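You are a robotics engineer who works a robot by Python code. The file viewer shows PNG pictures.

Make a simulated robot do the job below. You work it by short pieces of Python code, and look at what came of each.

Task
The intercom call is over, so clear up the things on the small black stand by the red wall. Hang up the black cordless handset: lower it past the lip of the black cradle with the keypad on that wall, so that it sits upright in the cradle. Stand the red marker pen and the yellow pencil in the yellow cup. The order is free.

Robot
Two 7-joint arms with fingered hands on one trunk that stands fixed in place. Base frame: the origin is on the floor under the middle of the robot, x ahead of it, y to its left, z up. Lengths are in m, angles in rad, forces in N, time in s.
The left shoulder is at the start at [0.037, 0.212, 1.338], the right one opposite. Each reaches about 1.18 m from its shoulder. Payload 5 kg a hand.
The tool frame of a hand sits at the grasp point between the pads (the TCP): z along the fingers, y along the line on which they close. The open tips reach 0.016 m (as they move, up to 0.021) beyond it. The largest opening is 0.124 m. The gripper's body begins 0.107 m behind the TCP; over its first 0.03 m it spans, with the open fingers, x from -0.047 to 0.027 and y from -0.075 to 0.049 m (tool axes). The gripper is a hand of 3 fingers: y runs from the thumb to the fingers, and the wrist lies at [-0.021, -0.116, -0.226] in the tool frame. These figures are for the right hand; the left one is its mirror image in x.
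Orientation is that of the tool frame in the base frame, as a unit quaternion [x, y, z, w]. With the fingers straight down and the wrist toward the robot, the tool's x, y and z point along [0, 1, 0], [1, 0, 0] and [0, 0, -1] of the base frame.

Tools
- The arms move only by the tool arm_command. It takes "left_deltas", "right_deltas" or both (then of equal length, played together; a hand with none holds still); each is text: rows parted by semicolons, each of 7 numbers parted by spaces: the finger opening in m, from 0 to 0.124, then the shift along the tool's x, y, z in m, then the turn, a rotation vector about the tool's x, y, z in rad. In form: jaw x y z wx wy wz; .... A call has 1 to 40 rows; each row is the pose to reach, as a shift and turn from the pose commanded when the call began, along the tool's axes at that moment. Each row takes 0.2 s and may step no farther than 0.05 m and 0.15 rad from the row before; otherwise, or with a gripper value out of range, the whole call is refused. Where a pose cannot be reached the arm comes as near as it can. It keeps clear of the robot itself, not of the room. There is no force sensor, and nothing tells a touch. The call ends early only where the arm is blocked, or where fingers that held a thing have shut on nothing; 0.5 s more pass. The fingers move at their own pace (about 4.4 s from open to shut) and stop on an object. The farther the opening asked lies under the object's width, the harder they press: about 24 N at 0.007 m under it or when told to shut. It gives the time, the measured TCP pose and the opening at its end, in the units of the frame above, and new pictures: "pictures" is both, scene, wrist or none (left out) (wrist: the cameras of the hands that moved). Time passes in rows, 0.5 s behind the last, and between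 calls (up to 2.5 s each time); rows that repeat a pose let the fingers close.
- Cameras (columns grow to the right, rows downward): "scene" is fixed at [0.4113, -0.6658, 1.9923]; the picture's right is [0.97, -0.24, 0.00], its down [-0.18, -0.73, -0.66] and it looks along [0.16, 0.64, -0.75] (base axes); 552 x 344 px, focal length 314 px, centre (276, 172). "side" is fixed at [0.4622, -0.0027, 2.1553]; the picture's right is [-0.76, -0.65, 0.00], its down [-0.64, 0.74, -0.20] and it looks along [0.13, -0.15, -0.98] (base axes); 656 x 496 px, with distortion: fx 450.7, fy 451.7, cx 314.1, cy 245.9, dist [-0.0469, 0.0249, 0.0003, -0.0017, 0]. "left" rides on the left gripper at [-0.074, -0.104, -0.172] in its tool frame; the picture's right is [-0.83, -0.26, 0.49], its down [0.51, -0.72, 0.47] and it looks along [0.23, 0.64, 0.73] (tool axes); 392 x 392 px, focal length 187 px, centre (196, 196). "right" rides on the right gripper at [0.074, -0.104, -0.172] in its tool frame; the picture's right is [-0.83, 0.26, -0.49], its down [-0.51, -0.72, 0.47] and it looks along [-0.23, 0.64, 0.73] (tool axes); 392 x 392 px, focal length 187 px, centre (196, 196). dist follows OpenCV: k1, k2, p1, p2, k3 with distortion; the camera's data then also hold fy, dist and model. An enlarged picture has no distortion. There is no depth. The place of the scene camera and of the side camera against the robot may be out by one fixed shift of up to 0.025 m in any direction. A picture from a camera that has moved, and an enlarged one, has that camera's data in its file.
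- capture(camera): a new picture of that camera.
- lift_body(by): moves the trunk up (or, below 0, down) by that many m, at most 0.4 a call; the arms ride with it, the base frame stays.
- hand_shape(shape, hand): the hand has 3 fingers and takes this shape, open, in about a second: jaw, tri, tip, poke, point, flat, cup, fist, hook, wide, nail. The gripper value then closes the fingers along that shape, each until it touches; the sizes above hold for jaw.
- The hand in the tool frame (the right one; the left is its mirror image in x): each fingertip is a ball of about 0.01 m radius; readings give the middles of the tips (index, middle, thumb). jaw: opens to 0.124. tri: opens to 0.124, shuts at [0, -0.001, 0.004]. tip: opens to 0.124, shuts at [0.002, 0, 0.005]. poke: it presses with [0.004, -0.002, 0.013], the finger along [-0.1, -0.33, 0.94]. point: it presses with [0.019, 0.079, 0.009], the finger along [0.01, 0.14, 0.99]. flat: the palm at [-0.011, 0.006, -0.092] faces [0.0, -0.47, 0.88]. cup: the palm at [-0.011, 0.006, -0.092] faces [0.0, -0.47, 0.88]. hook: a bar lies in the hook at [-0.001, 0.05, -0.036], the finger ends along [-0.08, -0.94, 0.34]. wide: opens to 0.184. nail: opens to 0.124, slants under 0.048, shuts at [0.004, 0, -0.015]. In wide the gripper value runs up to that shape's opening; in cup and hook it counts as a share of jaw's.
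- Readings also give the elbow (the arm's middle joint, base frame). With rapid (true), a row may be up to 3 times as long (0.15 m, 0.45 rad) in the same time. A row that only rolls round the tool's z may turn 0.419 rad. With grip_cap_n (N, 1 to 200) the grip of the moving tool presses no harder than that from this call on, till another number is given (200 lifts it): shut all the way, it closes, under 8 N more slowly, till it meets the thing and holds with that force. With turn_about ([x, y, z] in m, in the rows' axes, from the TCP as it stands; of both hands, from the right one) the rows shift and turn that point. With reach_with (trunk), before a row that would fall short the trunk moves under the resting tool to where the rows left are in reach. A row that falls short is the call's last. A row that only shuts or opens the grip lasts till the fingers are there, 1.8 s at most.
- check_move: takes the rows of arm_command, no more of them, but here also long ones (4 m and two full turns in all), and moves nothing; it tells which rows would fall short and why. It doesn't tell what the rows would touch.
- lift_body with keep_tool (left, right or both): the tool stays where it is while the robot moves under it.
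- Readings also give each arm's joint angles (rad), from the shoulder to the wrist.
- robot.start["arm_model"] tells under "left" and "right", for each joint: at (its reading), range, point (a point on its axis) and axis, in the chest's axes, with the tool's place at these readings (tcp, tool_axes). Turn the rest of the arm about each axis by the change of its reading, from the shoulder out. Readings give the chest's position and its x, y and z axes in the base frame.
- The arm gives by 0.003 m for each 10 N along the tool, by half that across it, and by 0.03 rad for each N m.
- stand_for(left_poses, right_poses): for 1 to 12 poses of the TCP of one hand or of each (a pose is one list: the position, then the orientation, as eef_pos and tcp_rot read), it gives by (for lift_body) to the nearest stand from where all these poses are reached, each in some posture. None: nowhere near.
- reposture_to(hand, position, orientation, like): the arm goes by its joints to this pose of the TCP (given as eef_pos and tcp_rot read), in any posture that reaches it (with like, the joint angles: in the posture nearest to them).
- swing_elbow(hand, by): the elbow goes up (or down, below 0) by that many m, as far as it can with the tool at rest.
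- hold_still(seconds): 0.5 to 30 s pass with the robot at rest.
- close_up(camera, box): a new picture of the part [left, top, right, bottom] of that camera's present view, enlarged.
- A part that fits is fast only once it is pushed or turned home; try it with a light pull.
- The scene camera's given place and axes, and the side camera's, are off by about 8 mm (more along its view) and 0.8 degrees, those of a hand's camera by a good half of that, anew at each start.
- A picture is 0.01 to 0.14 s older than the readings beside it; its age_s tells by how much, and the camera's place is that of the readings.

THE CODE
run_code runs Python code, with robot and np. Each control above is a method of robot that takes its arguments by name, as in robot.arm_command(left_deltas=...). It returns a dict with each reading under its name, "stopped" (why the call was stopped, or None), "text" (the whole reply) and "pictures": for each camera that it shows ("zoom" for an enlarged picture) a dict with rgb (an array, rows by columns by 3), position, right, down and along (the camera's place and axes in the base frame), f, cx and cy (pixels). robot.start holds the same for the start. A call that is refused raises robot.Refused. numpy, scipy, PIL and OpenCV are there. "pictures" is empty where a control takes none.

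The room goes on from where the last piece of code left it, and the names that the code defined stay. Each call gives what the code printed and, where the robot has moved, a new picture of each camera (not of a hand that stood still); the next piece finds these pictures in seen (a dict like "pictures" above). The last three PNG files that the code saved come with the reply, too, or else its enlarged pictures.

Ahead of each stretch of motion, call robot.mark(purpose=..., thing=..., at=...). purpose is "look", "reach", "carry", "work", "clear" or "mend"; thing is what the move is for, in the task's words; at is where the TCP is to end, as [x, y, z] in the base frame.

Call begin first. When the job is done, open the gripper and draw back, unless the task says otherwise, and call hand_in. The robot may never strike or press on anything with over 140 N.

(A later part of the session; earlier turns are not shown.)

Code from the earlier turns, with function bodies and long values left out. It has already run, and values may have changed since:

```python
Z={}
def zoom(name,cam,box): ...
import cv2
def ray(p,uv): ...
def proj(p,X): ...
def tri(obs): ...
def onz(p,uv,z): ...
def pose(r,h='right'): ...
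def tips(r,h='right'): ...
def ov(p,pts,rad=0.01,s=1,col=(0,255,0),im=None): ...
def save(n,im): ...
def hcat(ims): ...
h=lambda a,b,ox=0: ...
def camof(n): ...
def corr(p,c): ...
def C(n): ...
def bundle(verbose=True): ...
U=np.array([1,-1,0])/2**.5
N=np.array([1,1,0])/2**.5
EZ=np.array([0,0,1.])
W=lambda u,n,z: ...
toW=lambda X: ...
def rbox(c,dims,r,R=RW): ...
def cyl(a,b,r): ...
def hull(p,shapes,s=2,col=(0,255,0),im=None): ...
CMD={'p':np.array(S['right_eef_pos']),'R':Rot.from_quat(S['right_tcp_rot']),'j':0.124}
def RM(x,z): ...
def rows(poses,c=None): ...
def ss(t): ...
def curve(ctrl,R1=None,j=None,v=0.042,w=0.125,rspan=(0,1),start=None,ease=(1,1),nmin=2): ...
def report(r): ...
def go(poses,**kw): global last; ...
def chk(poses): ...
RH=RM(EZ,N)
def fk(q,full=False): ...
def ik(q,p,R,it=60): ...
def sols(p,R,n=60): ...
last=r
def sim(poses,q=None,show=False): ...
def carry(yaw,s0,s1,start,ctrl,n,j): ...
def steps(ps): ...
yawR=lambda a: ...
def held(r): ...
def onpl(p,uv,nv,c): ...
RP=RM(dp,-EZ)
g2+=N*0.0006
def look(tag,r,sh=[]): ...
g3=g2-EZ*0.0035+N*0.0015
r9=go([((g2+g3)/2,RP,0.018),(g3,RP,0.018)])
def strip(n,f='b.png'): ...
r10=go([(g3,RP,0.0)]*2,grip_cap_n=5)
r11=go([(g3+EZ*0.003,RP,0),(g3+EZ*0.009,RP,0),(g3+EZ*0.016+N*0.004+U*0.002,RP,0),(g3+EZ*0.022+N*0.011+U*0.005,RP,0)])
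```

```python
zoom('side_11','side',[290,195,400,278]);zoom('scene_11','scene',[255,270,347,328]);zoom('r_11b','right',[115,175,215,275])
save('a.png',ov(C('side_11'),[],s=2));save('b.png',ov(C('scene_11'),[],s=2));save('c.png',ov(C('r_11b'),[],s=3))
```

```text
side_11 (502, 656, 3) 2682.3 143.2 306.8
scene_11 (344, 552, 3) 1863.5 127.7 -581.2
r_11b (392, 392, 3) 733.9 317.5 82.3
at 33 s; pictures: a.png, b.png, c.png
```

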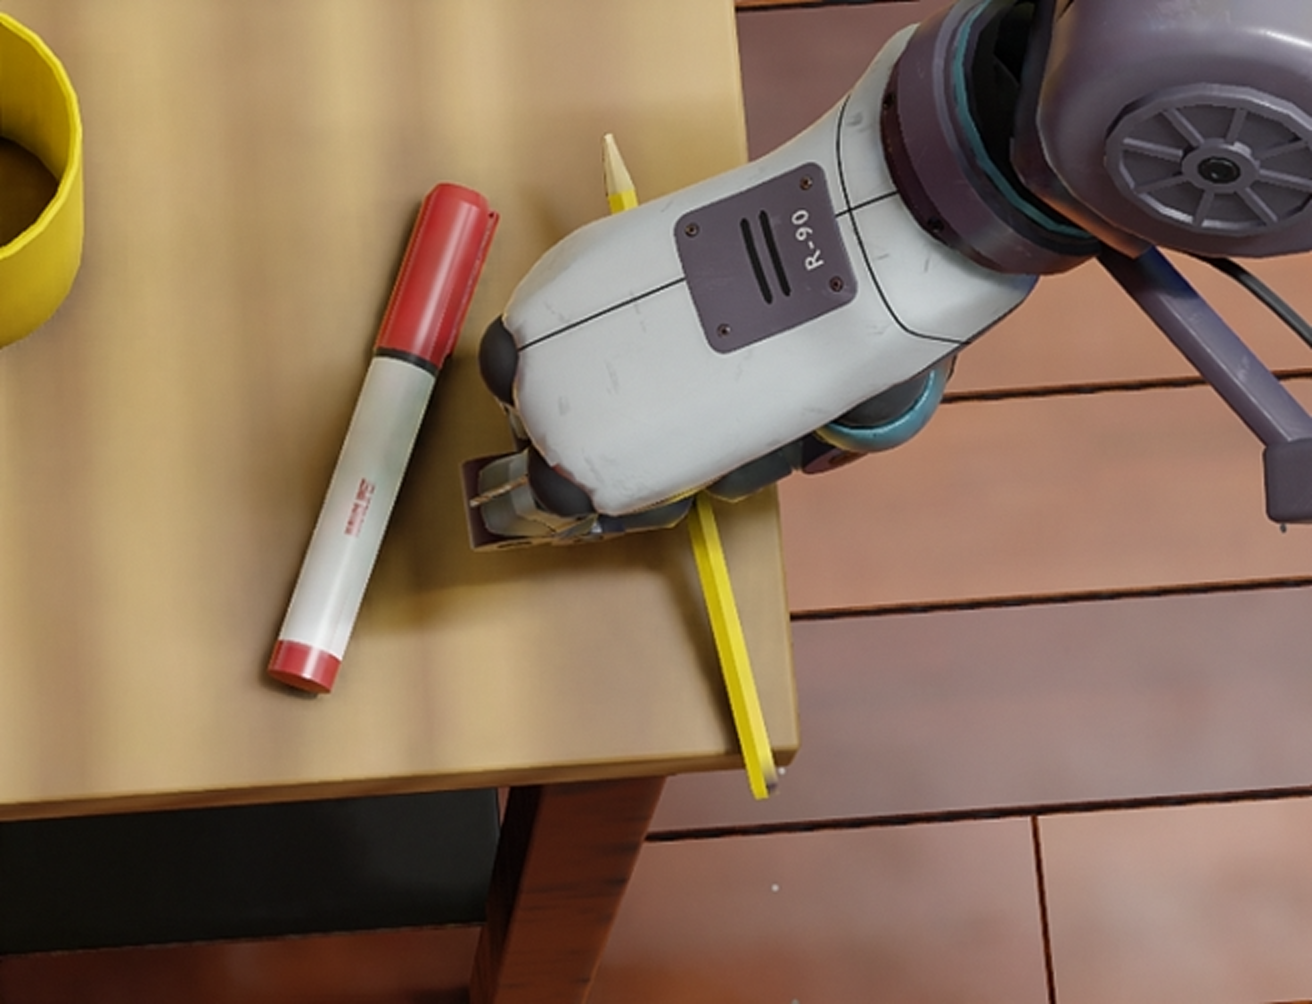

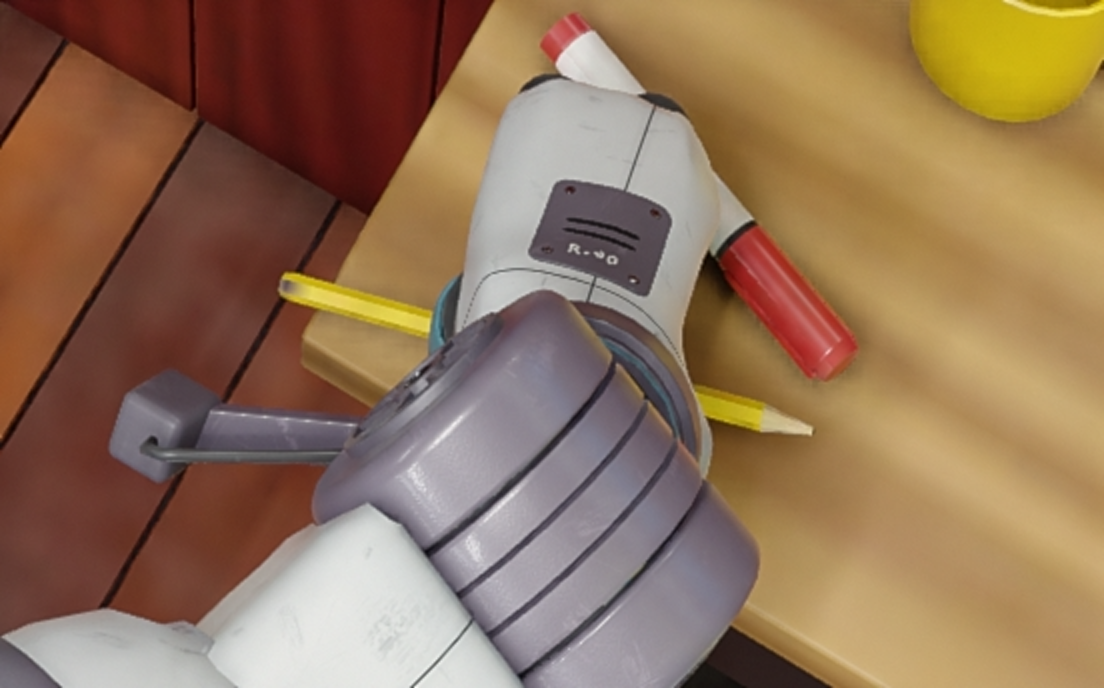

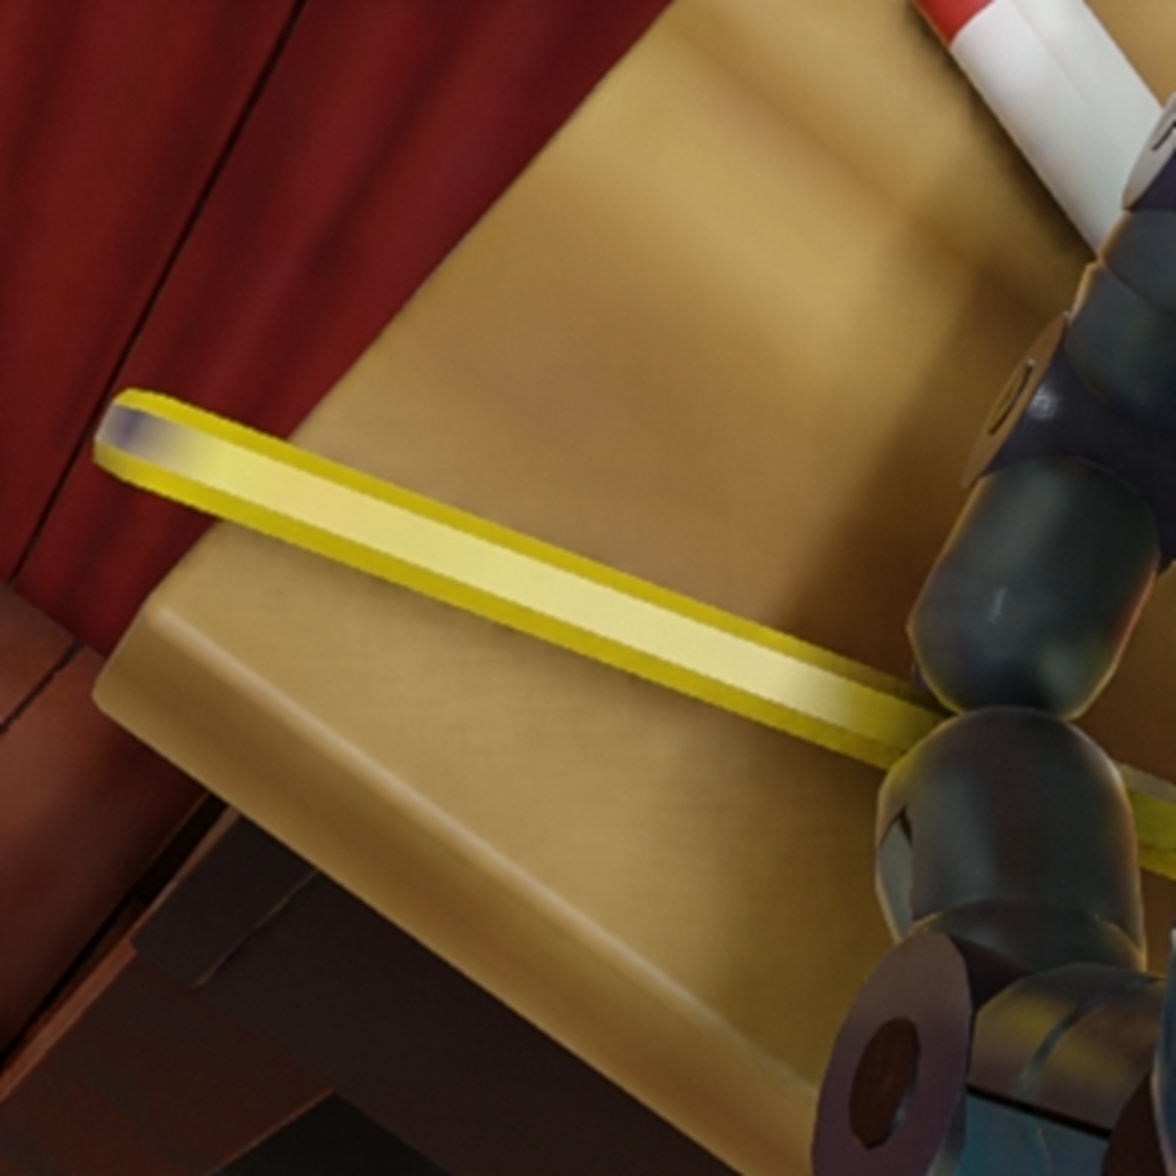

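```python
def triC(obs):
    A=np.zeros((3,3));b=np.zeros(3);R=[]
    for n,uv in obs.items():
        o,d=ray(C(n),uv);M=np.eye(3)-np.outer(d,d);A+=M;b+=M@o;R.append((o,M))
    X=np.linalg.solve(A,b);print('  res',[round(float(np.linalg.norm(M@(X-o))),4) for o,M in R]);return X
e0=triC({'side_11':h(766,794),'scene_11':h(284,284),'l_11':h(349,604),'r_11b':(108/3,428/3)})
e1=triC({'side_11':h(607,134),'scene_11':h(813,431)})
pp,RR=pose(r11)
print(toW(e0),toW(e1),np.linalg.norm(e0-e1));print(RR.inv().apply(e0-pp),RR.inv().apply(e1-pp))
print('before',toW(triC({'side_7':h(804,803),'scene_7':h(260,308),'l_8':h(418,619)})))
```

```text
res [0.0004, 0.0015, 0.0002, 0.0019]
  res [0.0004, 0.0004]
[0.5571 0.1995 0.8054] [0.72   0.2281 0.8476] 0.17073577675039656
[ 0.0845 -0.0027  0.0118] [-0.0808 -0.0017 -0.0309]
  res [0.0006, 0.0007, 0.0002]
before [0.5534 0.1895 0.8047]
at 33 s; pictures: none, as the robot has not moved
```

```python
PE0,PE1=RR.inv().apply(e0-pp),RR.inv().apply(e1-pp)
CUP=W(0.7183,0.394,0.8912)
RC=yawR(0.75)*RH
above=CUP+EZ*0.028-RC.apply(PE1)
ps=curve([CMD['p']+EZ*0.07+N*0.02+U*0.01,W(0.69,0.32,1.01),above],RC,0.0,v=0.024,w=0.1,rspan=(0.05,0.92))
qn=np.array(last['right_joint angles']);sim(ps,show=True)
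print([toW(p+R.apply(PE1)).round(3).tolist() for p,R,_ in ps])
t=robot.check_move(right_deltas=rows(ps+[(above-EZ*0.08,RC,0)]))['text'];print(t)
```

```text
[0.642 0.219 0.824] [ 0.57  0.93 -0.5   1.81  1.28 -1.03 -0.56] 0.0 [ 0.15 -0.59  1.06]
[0.645 0.225 0.839] [ 0.59  0.93 -0.49  1.8   1.31 -1.04 -0.55] 0.0 [ 0.16 -0.59  1.06]
[0.648 0.233 0.857] [ 0.61  0.92 -0.46  1.77  1.39 -1.06 -0.52] 0.0 [ 0.17 -0.58  1.06]
[0.652 0.24  0.871] [ 0.62  0.91 -0.44  1.74  1.46 -1.08 -0.5 ] 0.0 [ 0.17 -0.58  1.06]
[0.655 0.247 0.884] [ 0.62  0.89 -0.41  1.71  1.53 -1.09 -0.48] 0.0 [ 0.17 -0.58  1.06]
[0.658 0.254 0.895] [ 0.63  0.88 -0.39  1.67  1.59 -1.09 -0.45] 0.0 [ 0.18 -0.57  1.05]
[0.66  0.261 0.905] [ 0.63  0.86 -0.37  1.64  1.65 -1.1  -0.42] 0.0 [ 0.18 -0.57  1.05]
[0.663 0.268 0.914] [ 0.63  0.84 -0.34  1.61  1.7  -1.1  -0.39] 0.0 [ 0.18 -0.56  1.04]
[0.666 0.275 0.923] [ 0.63  0.83 -0.32  1.58  1.75 -1.09 -0.35] 0.0 [ 0.19 -0.56  1.04]
[0.668 0.282 0.932] [ 0.63  0.81 -0.3   1.56  1.8  -1.09 -0.32] 0.0 [ 0.19 -0.55  1.03]
[0.671 0.29  0.94 ] [ 0.62  0.79 -0.28  1.54  1.84 -1.08 -0.28] 0.0 [ 0.19 -0.54  1.02]
[0.673 0.298 0.948] [ 0.62  0.77 -0.27  1.52  1.88 -1.06 -0.23] 0.0 [ 0.19 -0.54  1.02]
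[0.676 0.306 0.956] [ 0.61  0.74 -0.25  1.5   1.91 -1.05 -0.19] 0.0 [ 0.19 -0.53  1.01]
[0.679 0.315 0.963] [ 0.61  0.72 -0.23  1.49  1.95 -1.02 -0.14] 0.0 [ 0.19 -0.52  1.  ]
[0.681 0.324 0.971] [ 0.6   0.7  -0.22  1.48  1.98 -1.   -0.09] 0.0 [ 0.19 -0.51  1.  ]
[0.684 0.335 0.978] [ 0.6   0.67 -0.21  1.47  2.   -0.96 -0.04] 0.0 [ 0.19 -0.5   0.99]
[0.687 0.347 0.985] [ 0.59  0.65 -0.2   1.46  2.02 -0.93  0.01] 0.0 [ 0.19 -0.49  0.98]
[0.69  0.361 0.991] [ 0.59  0.62 -0.19  1.45  2.04 -0.88  0.06] 0.0 [ 0.19 -0.48  0.97]
[0.693 0.378 0.997] [ 0.6   0.58 -0.2   1.45  2.05 -0.84  0.11] 0.0 [ 0.2  -0.47  0.97]
[0.696 0.397 1.   ] [ 0.61  0.55 -0.2   1.43  2.05 -0.8   0.15] 0.0 [ 0.21 -0.46  0.96]
[0.698 0.411 1.   ] [ 0.64  0.54 -0.22  1.4   2.04 -0.79  0.15] 0.0 [ 0.22 -0.45  0.96]
[0.698 0.418 1.   ] [ 0.65  0.53 -0.23  1.39  2.04 -0.79  0.15] 0.0 [ 0.22 -0.45  0.96]
[[0.722, 0.231, 0.855], [0.726, 0.235, 0.868], [0.732, 0.239, 0.879], [0.737, 0.243, 0.886], [0.741, 0.246, 0.891], [0.744, 0.249, 0.895], [0.746, 0.252, 0.897], [0.747, 0.256, 0.899], [0.748, 0.26, 0.901], [0.747, 0.264, 0.902], [0.746, 0.269, 0.903], [0.744, 0.275, 0.904], [0.742, 0.282, 0.905], [0.739, 0.29, 0.907], [0.735, 0.298, 0.909], [0.732, 0.309, 0.911], [0.727, 0.321, 0.913], [0.723, 0.335, 0.915], [0.719, 0.353, 0.918], [0.716, 0.374, 0.919], [0.718, 0.387, 0.92], [0.718, 0.394, 0.919]]
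every row is in reach
right fingertips at the last pose, as now bent (base frame): [[0.798, -0.213, 0.927], [0.783, -0.267, 0.907], [0.777, -0.215, 0.923]]
at 33 s; pictures: scene, side
```

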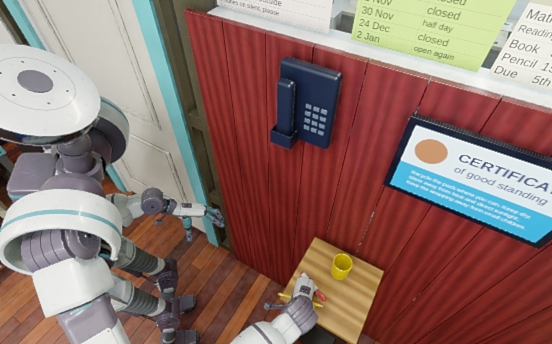

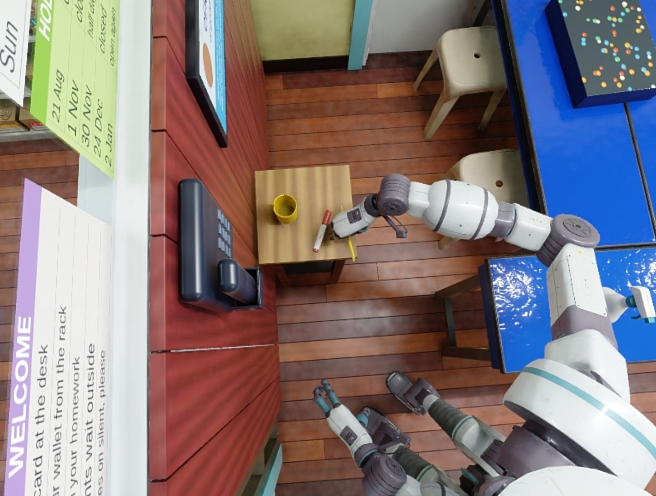

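```python
r12=go(ps)
def look2(tag,r,sh):
    zoom('side_'+tag,'side',[240,155,350,238]);zoom('scene_'+tag,'scene',[290,210,410,285]);zoom('l_'+tag,'left',[235,0,345,110]);zoom('r_'+tag,'right',[110,160,290,340])
    f=lambda n:hull(C(n+'_'+tag),sh)
    save('a.png',f('side'));save('b.png',f('scene'));save('c.png',hcat([f('l'),f('r')]))
def penc(r):
    p,R=pose(r);return [cyl(p+R.apply(PE0),p+R.apply(PE1),0.004)]
look2('12',r12,penc(r12))
```

```text
t 37.7 stopped None W [0.6987 0.4164 0.9999] err [ 0.0002 -0.0014 -0.0001] rot err [ 0.0014 -0.004  -0.0021] gap 0.0
 q [0.654, 0.52, -0.218, 1.386, 2.026, -0.805, 0.148] elbow [0.2237, -0.4412, 0.9624] tips [[0.0062, 0.0079, -0.0139], [-0.0128, -0.0037, -0.0691], [0.0026, -0.0118, -0.0168]] chest [0.0183, 0.0005, 1.3434]
side_12 (502, 656, 3) 2682.3 441.7 544.8
scene_12 (344, 552, 3) 1441.1 -63.4 -174.3
l_12 (392, 392, 3) 667.2 -139.0 698.5
r_12 (392, 392, 3) 407.7 187.3 78.4
at 38 s; pictures: scene, right, side, a.png, b.png, c.png
```

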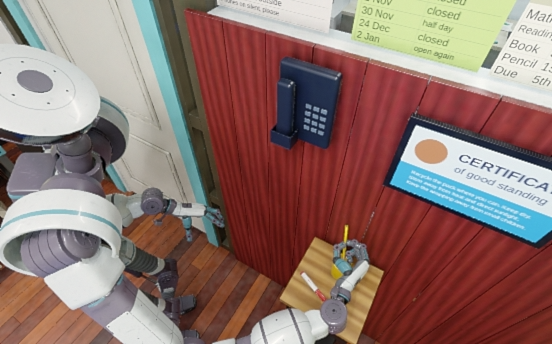

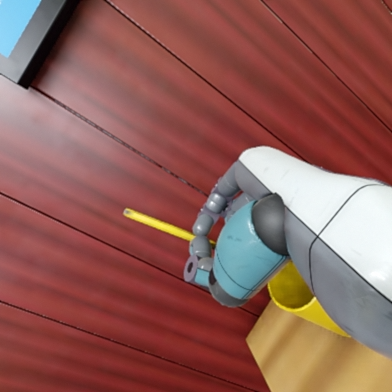

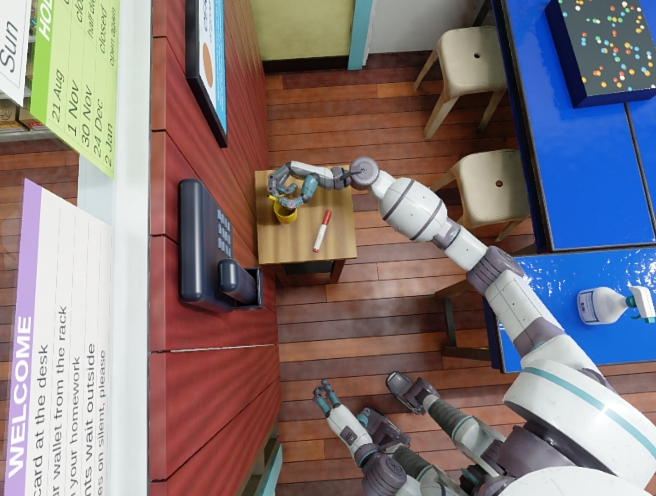

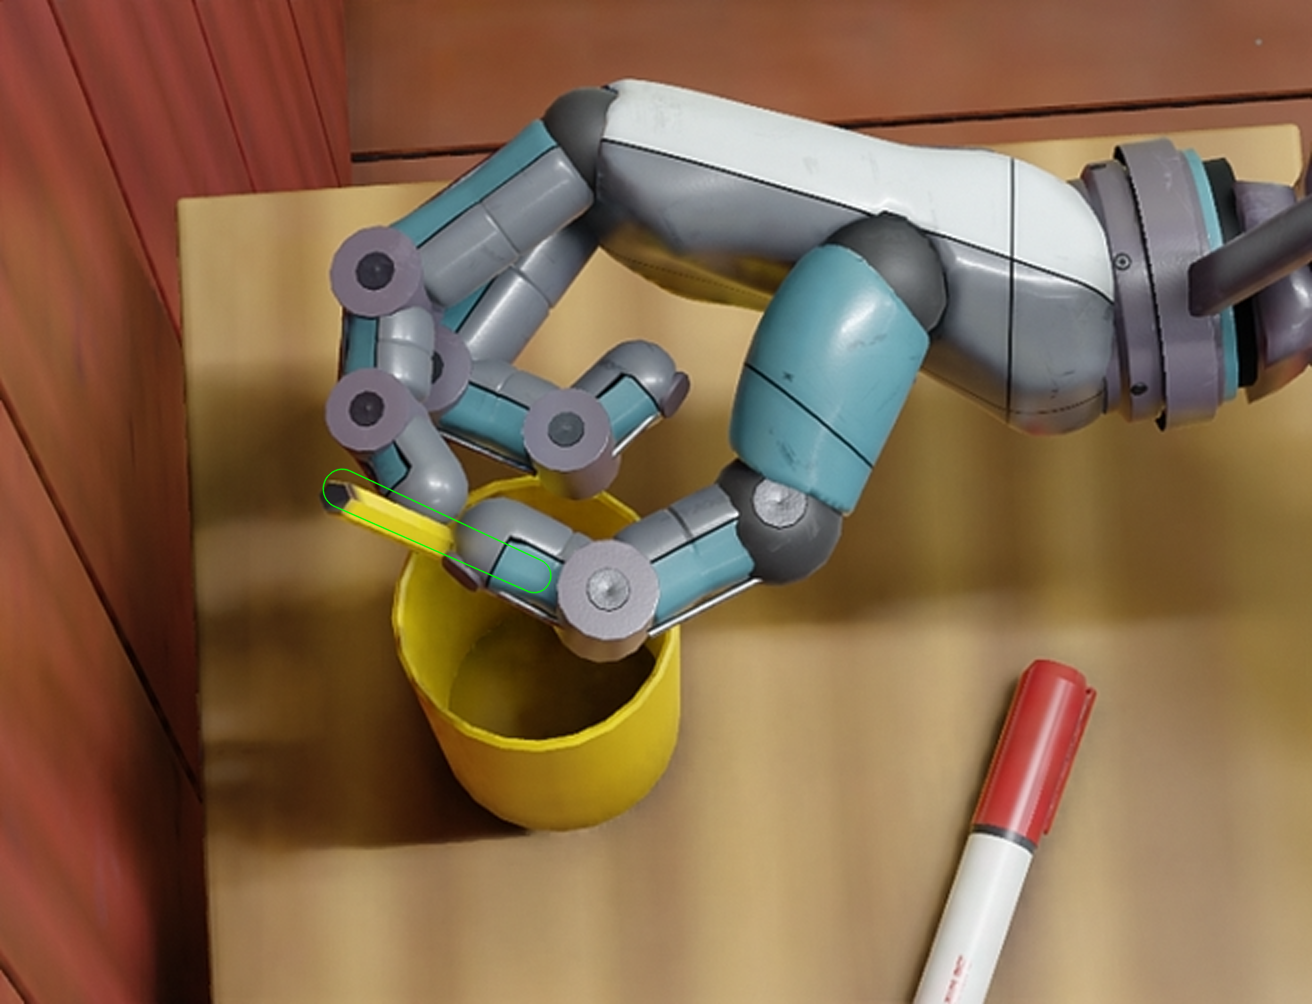

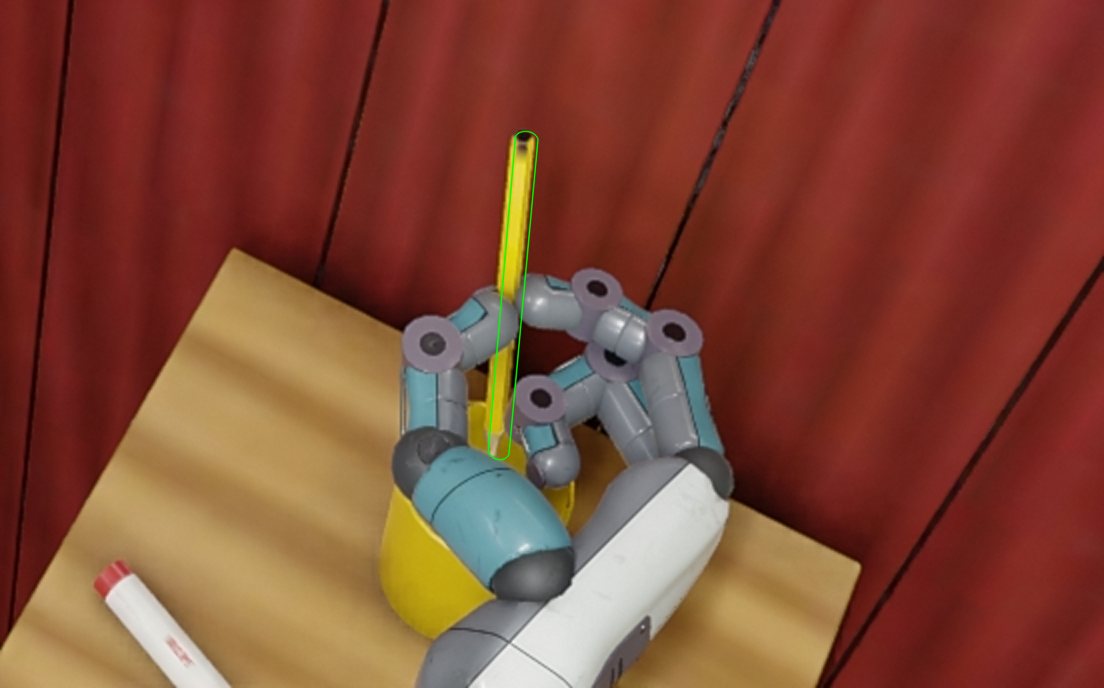

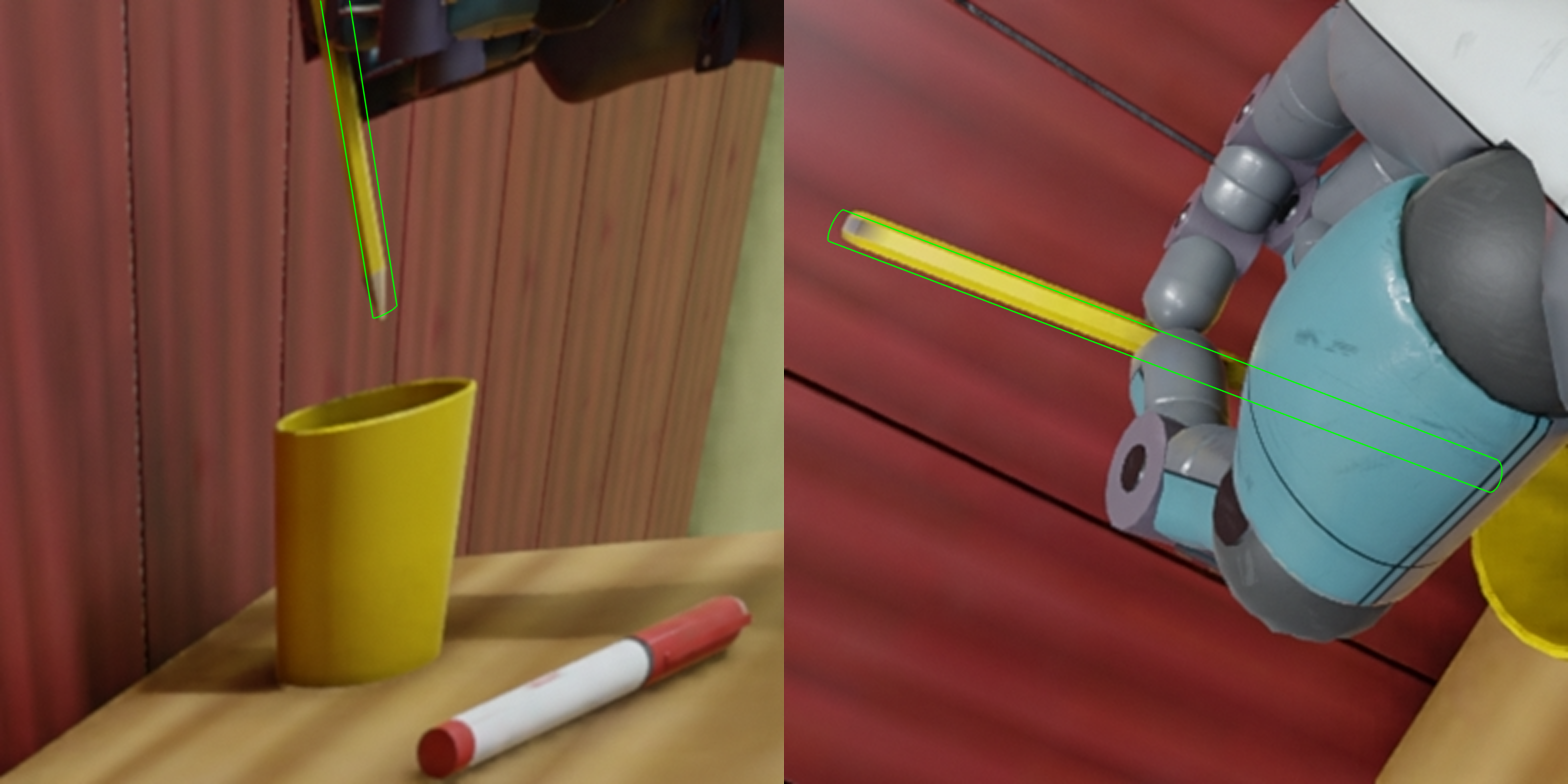

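```python
zt=RC.apply([0,0,1]);yt=RC.apply([0,1,0])
dn=above-zt*0.012+yt*0.001;dn[2]=0.926
robot.mark(purpose='carry',thing='yellow pencil',at=dn.tolist())
r13=go(curve([dn],v=0.016))
look2('13',r13,penc(r13))
```

```text
t 39.4 stopped None W [0.7072 0.4092 0.9253] err [-0.0002 -0.0005 -0.0007] rot err [ 0.0014 -0.004  -0.0021] gap 0.0
 q [0.646, 0.457, -0.185, 1.222, 2.079, -0.887, -0.033] elbow [0.2235, -0.4193, 0.9471] tips [[0.0062, 0.0079, -0.0139], [-0.0128, -0.0037, -0.0691], [0.0026, -0.0118, -0.0168]] chest [0.0188, 0.0005, 1.3429]
side_13 (502, 656, 3) 2682.3 441.7 544.8
scene_13 (344, 552, 3) 1441.1 -63.4 -174.3
l_13 (392, 392, 3) 667.2 -139.0 698.5
r_13 (392, 392, 3) 407.7 187.3 78.4
at 39 s; pictures: scene, right, side, a.png, b.png, c.png
```

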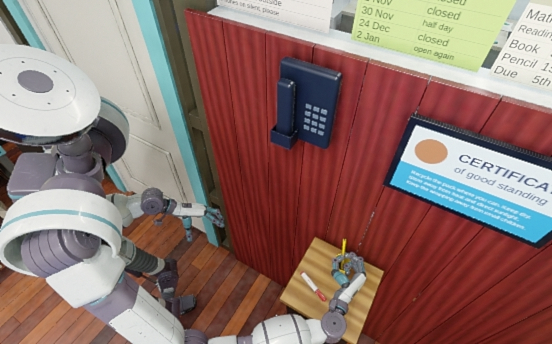

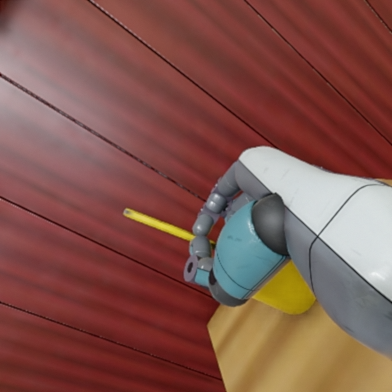

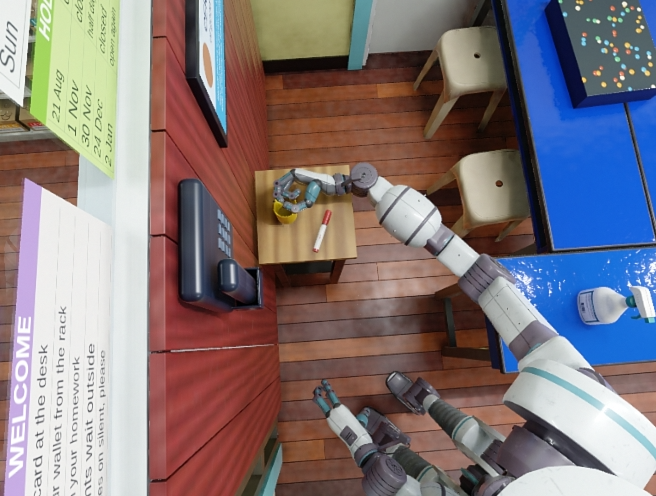

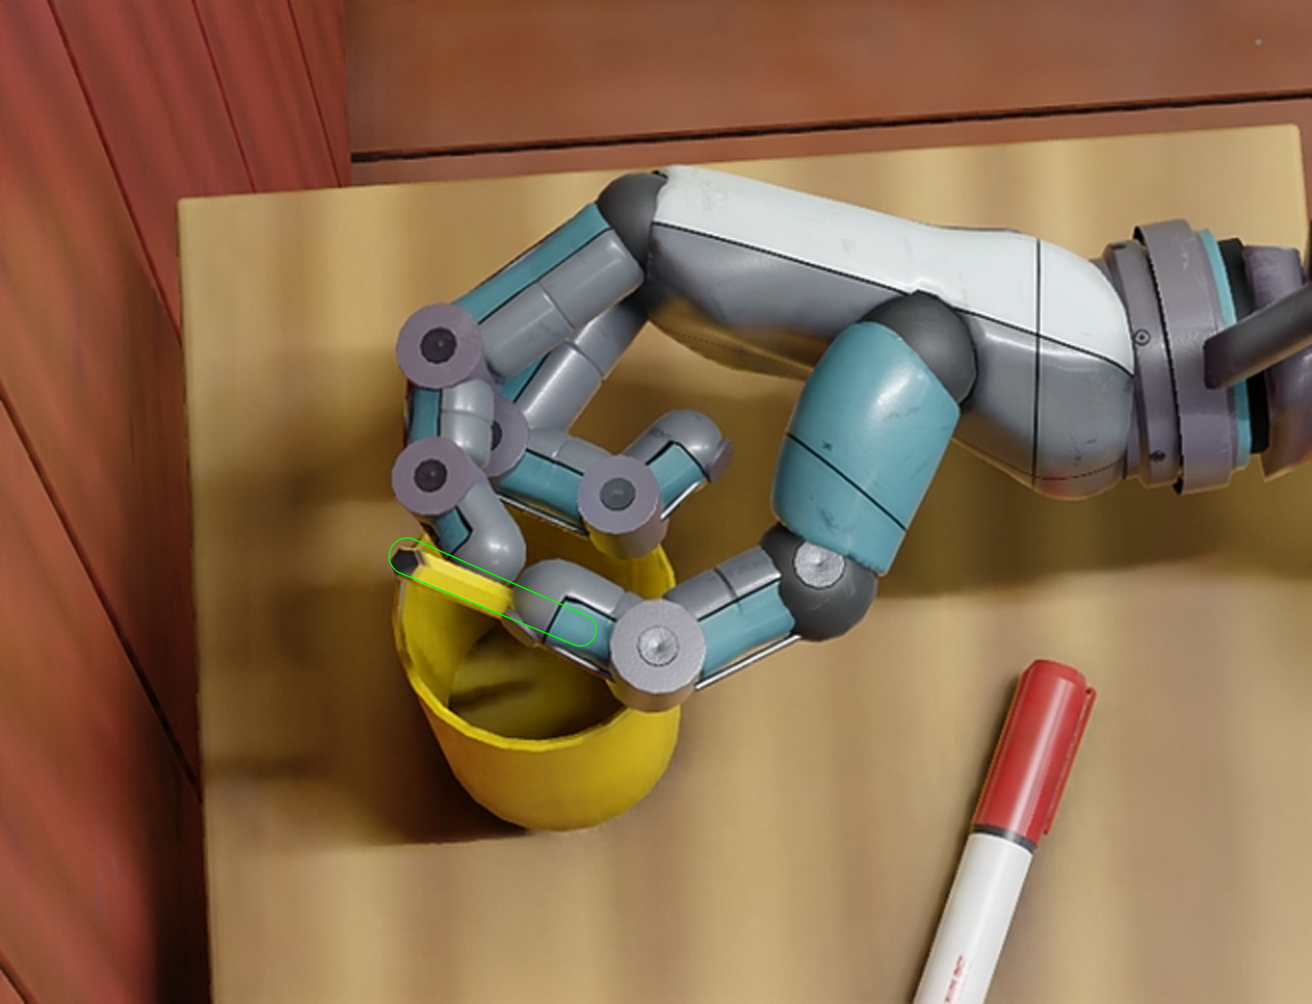

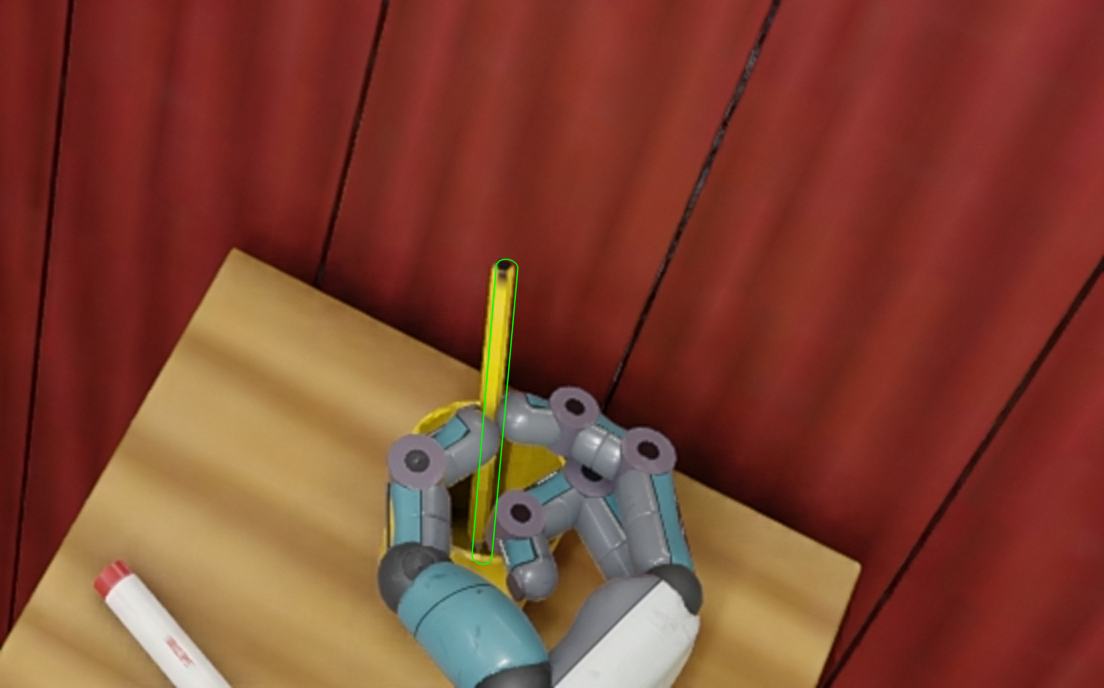

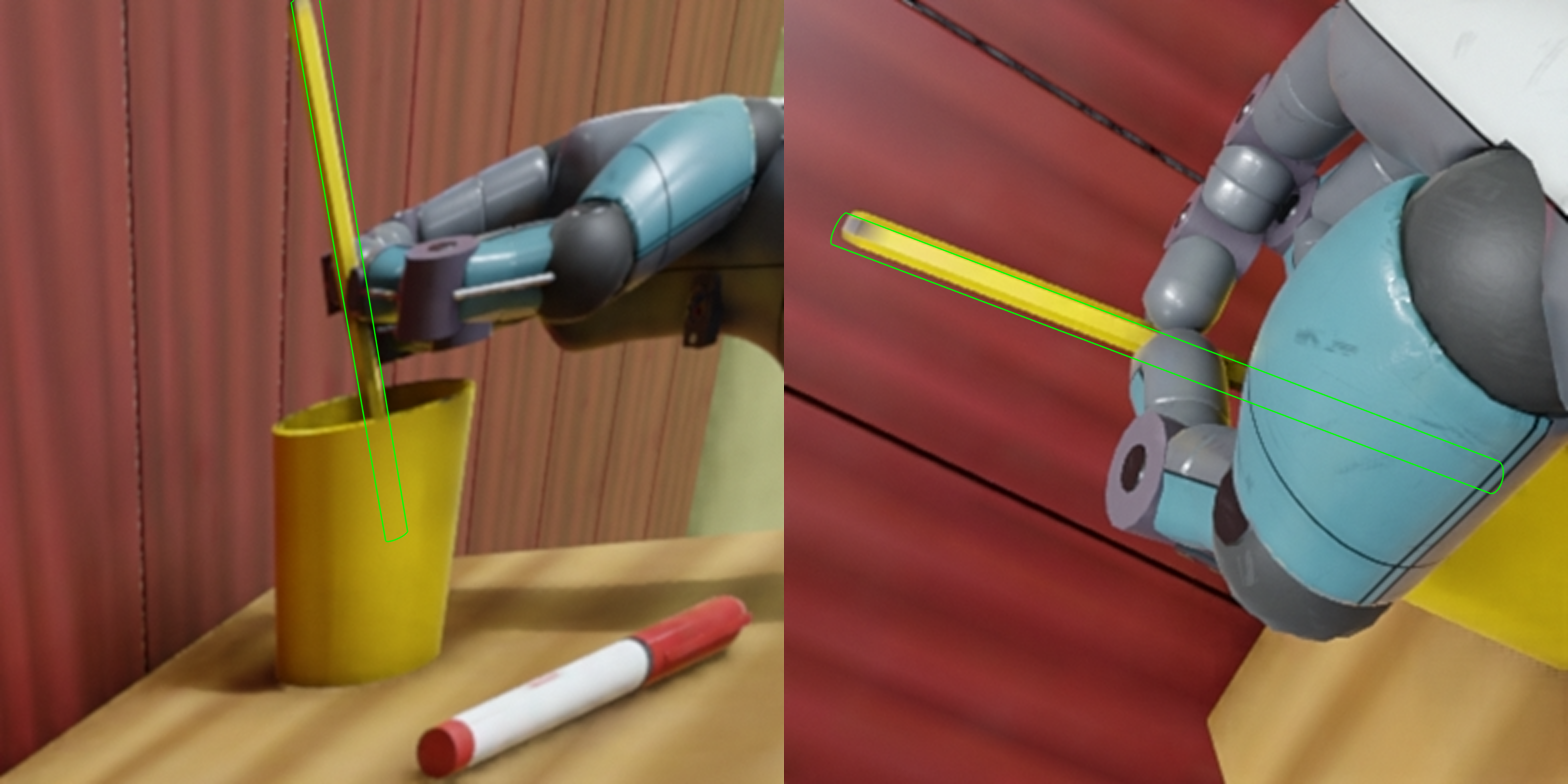

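```python
bk=dn-zt*0.03+EZ*0.008
robot.mark(purpose='clear',thing='yellow pencil',at=bk.tolist())
r14=go([(dn,RC,0.03)]+curve([bk],j=0.03,v=0.02))
look2('14',r14,[])
```

```text
t 41.8 stopped None W [0.7281 0.3886 0.9339] err [ 0.0002  0.0008 -0.0001] rot err [ 0.0004 -0.005  -0.0011] gap 0.03
 q [0.651, 0.483, -0.161, 1.204, 2.091, -0.925, -0.03] elbow [0.2252, -0.4275, 0.9557] tips [[0.0037, 0.025, -0.0134], [-0.0129, -0.0051, -0.0565], [0.0029, -0.0264, -0.0155]] chest [0.0184, 0.0004, 1.3431]
side_14 (502, 656, 3) 2682.3 441.7 544.8
scene_14 (344, 552, 3) 1441.1 -63.4 -174.3
l_14 (392, 392, 3) 667.2 -139.0 698.5
r_14 (392, 392, 3) 407.7 187.3 78.4
at 42 s; pictures: scene, right, side, a.png, b.png, c.png
```

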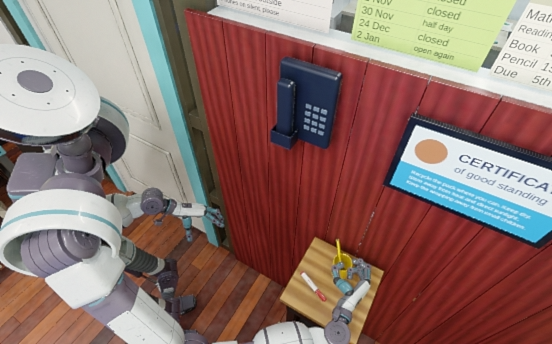

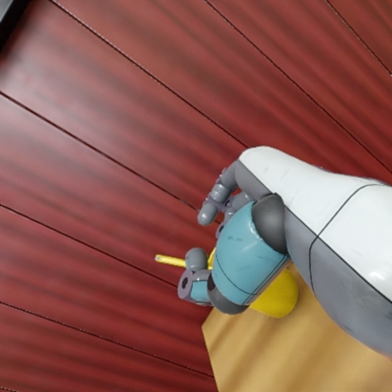

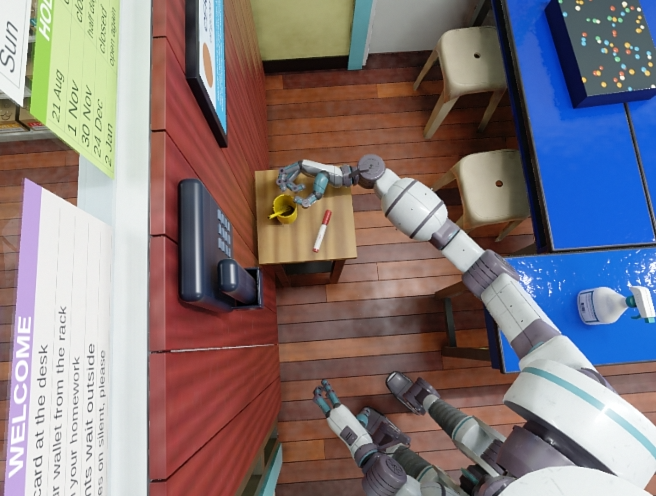

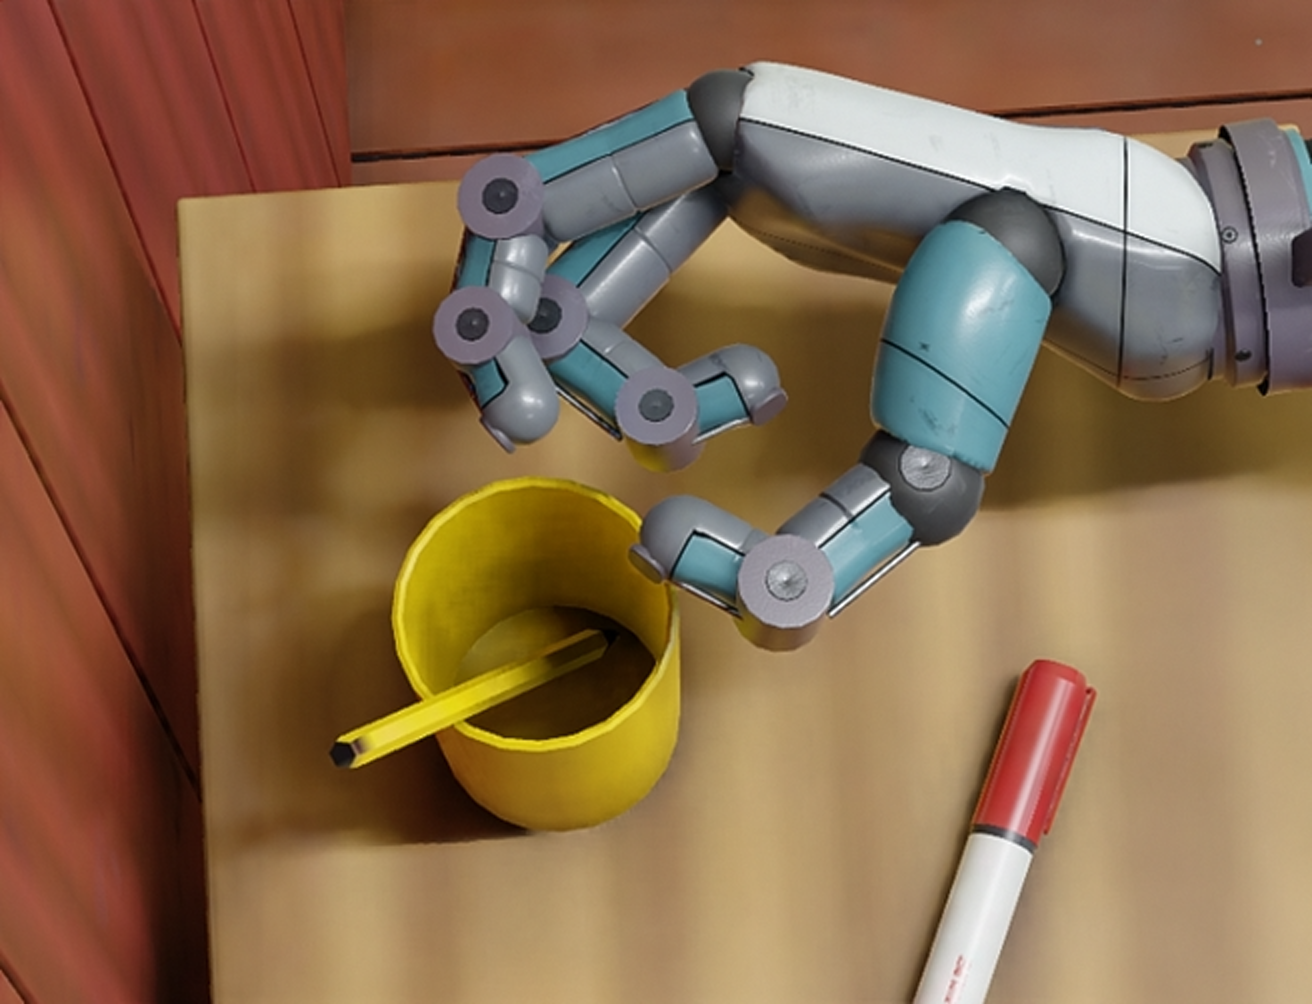

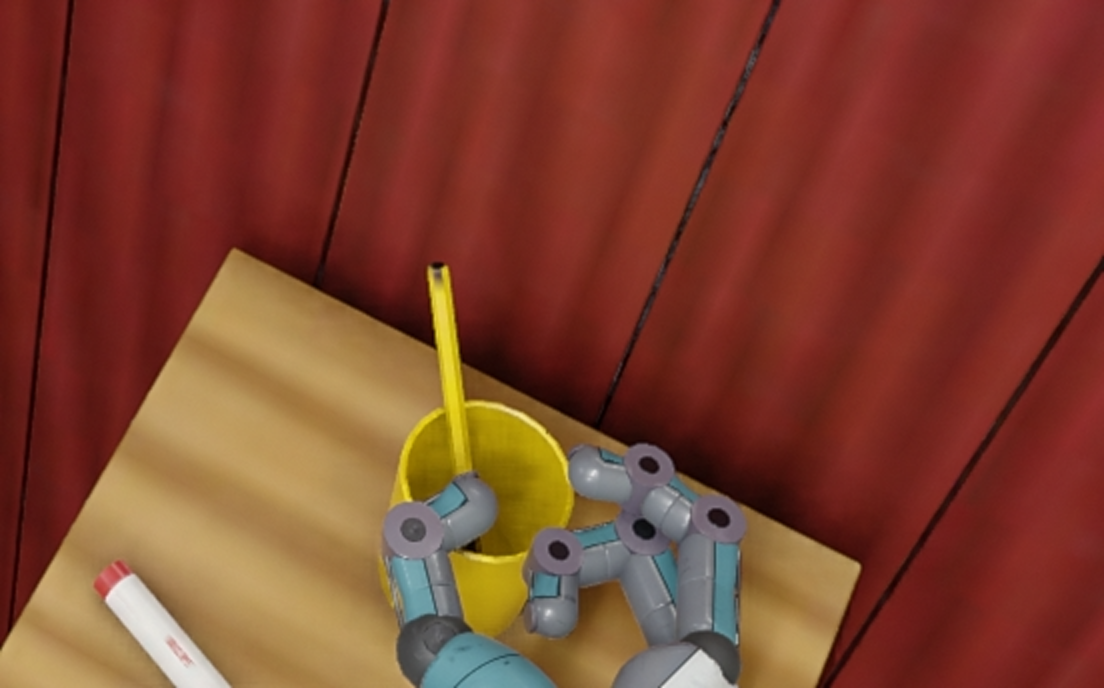

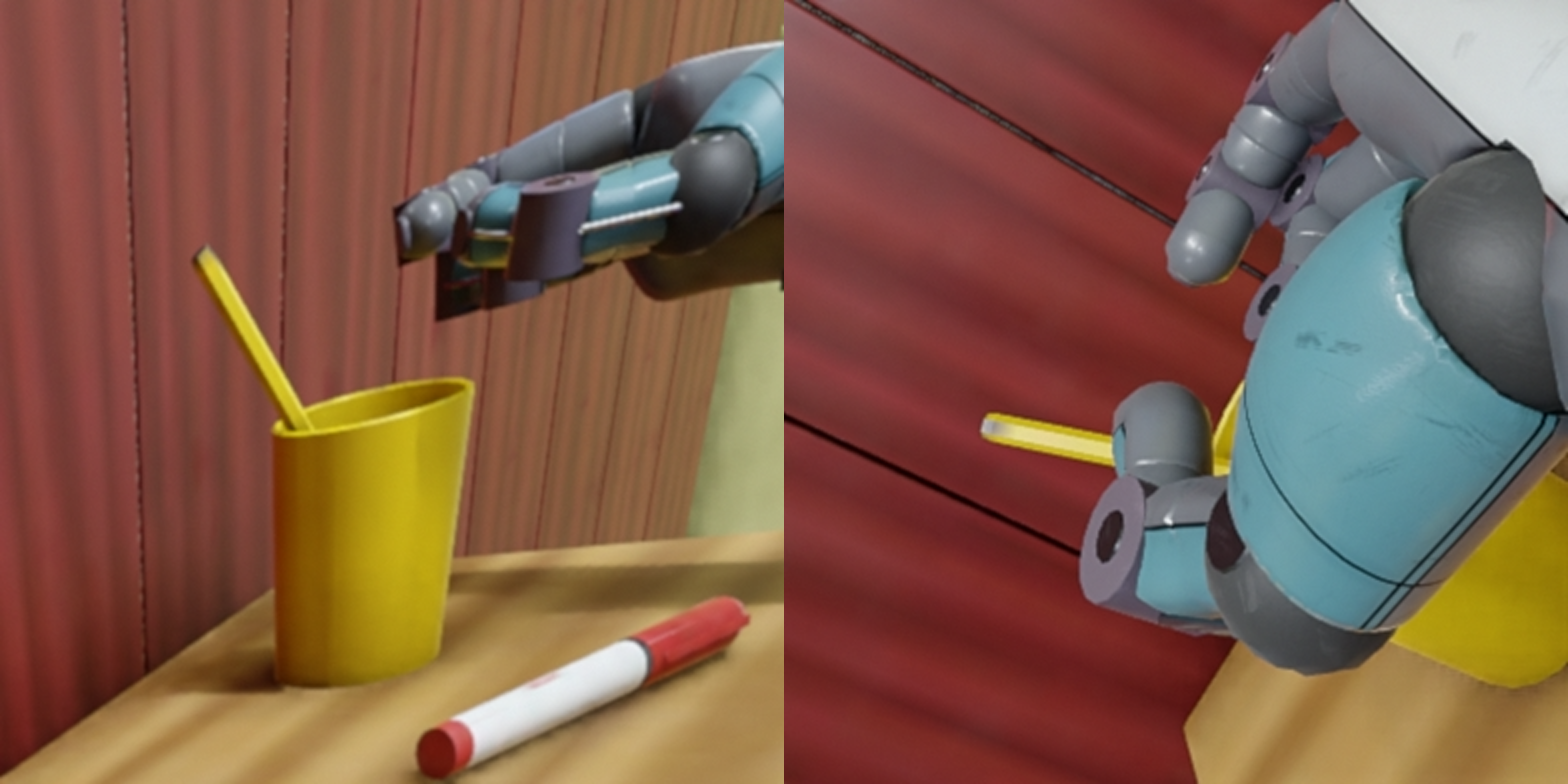

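```python
pc0=triC({'side_14':h(343,755),'scene_14':h(437,266),'l_14':h(200,251)});pc1=onz(C('side_14'),h(620,634),0.803)
print(toW(pc0),toW(pc1),np.linalg.norm(pc0-pc1),np.degrees(np.arccos((pc0-pc1)[2]/np.linalg.norm(pc0-pc1))))
p=C('side_11');m0,m1=onz(p,h(299,682),0.8085),onz(p,h(461,190),0.8085);print(toW(m0),toW(m1),np.linalg.norm(m0-m1))
dm=(m0-m1)/np.linalg.norm(m0-m1);RK=RM(dm,-EZ)
HS=np.array([[.004,.025,-.013,.011],[.004,.045,-.021,.016],[.004,.06,-.047,.016],[-.015,.035,-.025,.016],[-.014,.002,-.035,.016],[-.013,-.005,-.057,.011],[.003,-.026,-.016,.012],[.003,-.048,-.028,.017],[.003,-.05,-.068,.018],[0,.045,-.1,.02],[-.02,.04,-.095,.02],[-.015,0,-.12,.025],[0,-.03,-.11,.025],[-.02,-.06,-.16,.04],[-.021,-.116,-.226,.065]])
def segd(X,a,b):
    t=np.clip((X-a)@(b-a)/((b-a)@(b-a)),0,1);return np.linalg.norm(X-a-np.outer(t,b-a),axis=1)
def clear(ps):
    out=[]
    for p,R,_ in ps:
        X=p+R.apply(HS[:,:3]);rr=np.linalg.norm((X-CUP)[:,:2],axis=1)
        dc=np.hypot(np.maximum(rr-0.035,0),np.maximum(X[:,2]-0.892,0))-HS[:,3]
        out.append([dc.min(),(segd(X,pc0,pc1)-HS[:,3]-0.004).min()])
    return np.array(out).T.round(3)
gm_=m1+dm*0.099;gm_[2]=0.7952
ps=curve([W(0.74,0.30,0.97),gm_+EZ*0.16-N*0.03,gm_+EZ*0.09,gm_+EZ*0.025],RK,0.03,v=0.03,w=0.13,rspan=(0.03,0.85))
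print(len(ps),steps(ps));print(clear(ps+[(gm_,RK,0)]));chk(ps+[(gm_,RK,0.03)])
qn=np.array(last['right_joint angles']);q,_=sim(ps);print(q,fk(q,True)[2][3])
```

```text
res [0.0001, 0.0005, 0.0005]
[0.6685 0.4372 0.9524] [0.7383 0.3766 0.803 ] 0.1756438954587561 31.73430100848446
[0.5935 0.3152 0.8085] [0.7198 0.264  0.8085] 0.13626992321185324
17 (np.float64(0.023872651409997725), 0.12343400541500217)
[[0.02  0.029 0.04  0.048 0.054 0.058 0.06  0.06  0.058 0.054 0.049 0.044 0.04  0.033 0.029 0.029 0.029 0.029]
 [0.064 0.074 0.084 0.09  0.092 0.092 0.09  0.088 0.084 0.081 0.077 0.07  0.062 0.057 0.055 0.055 0.055 0.059]]
every row is in reach
right fingertips at the last pose, as now bent (base frame): [[0.679, -0.218, 0.809], [0.658, -0.245, 0.852], [0.632, -0.239, 0.811]]
[ 0.6987  0.8503 -0.7082  1.8754  0.7038 -1.0069  0.3431] [ 0.1994 -0.5553  1.0449]
at 42 s; pictures: scene, side
```

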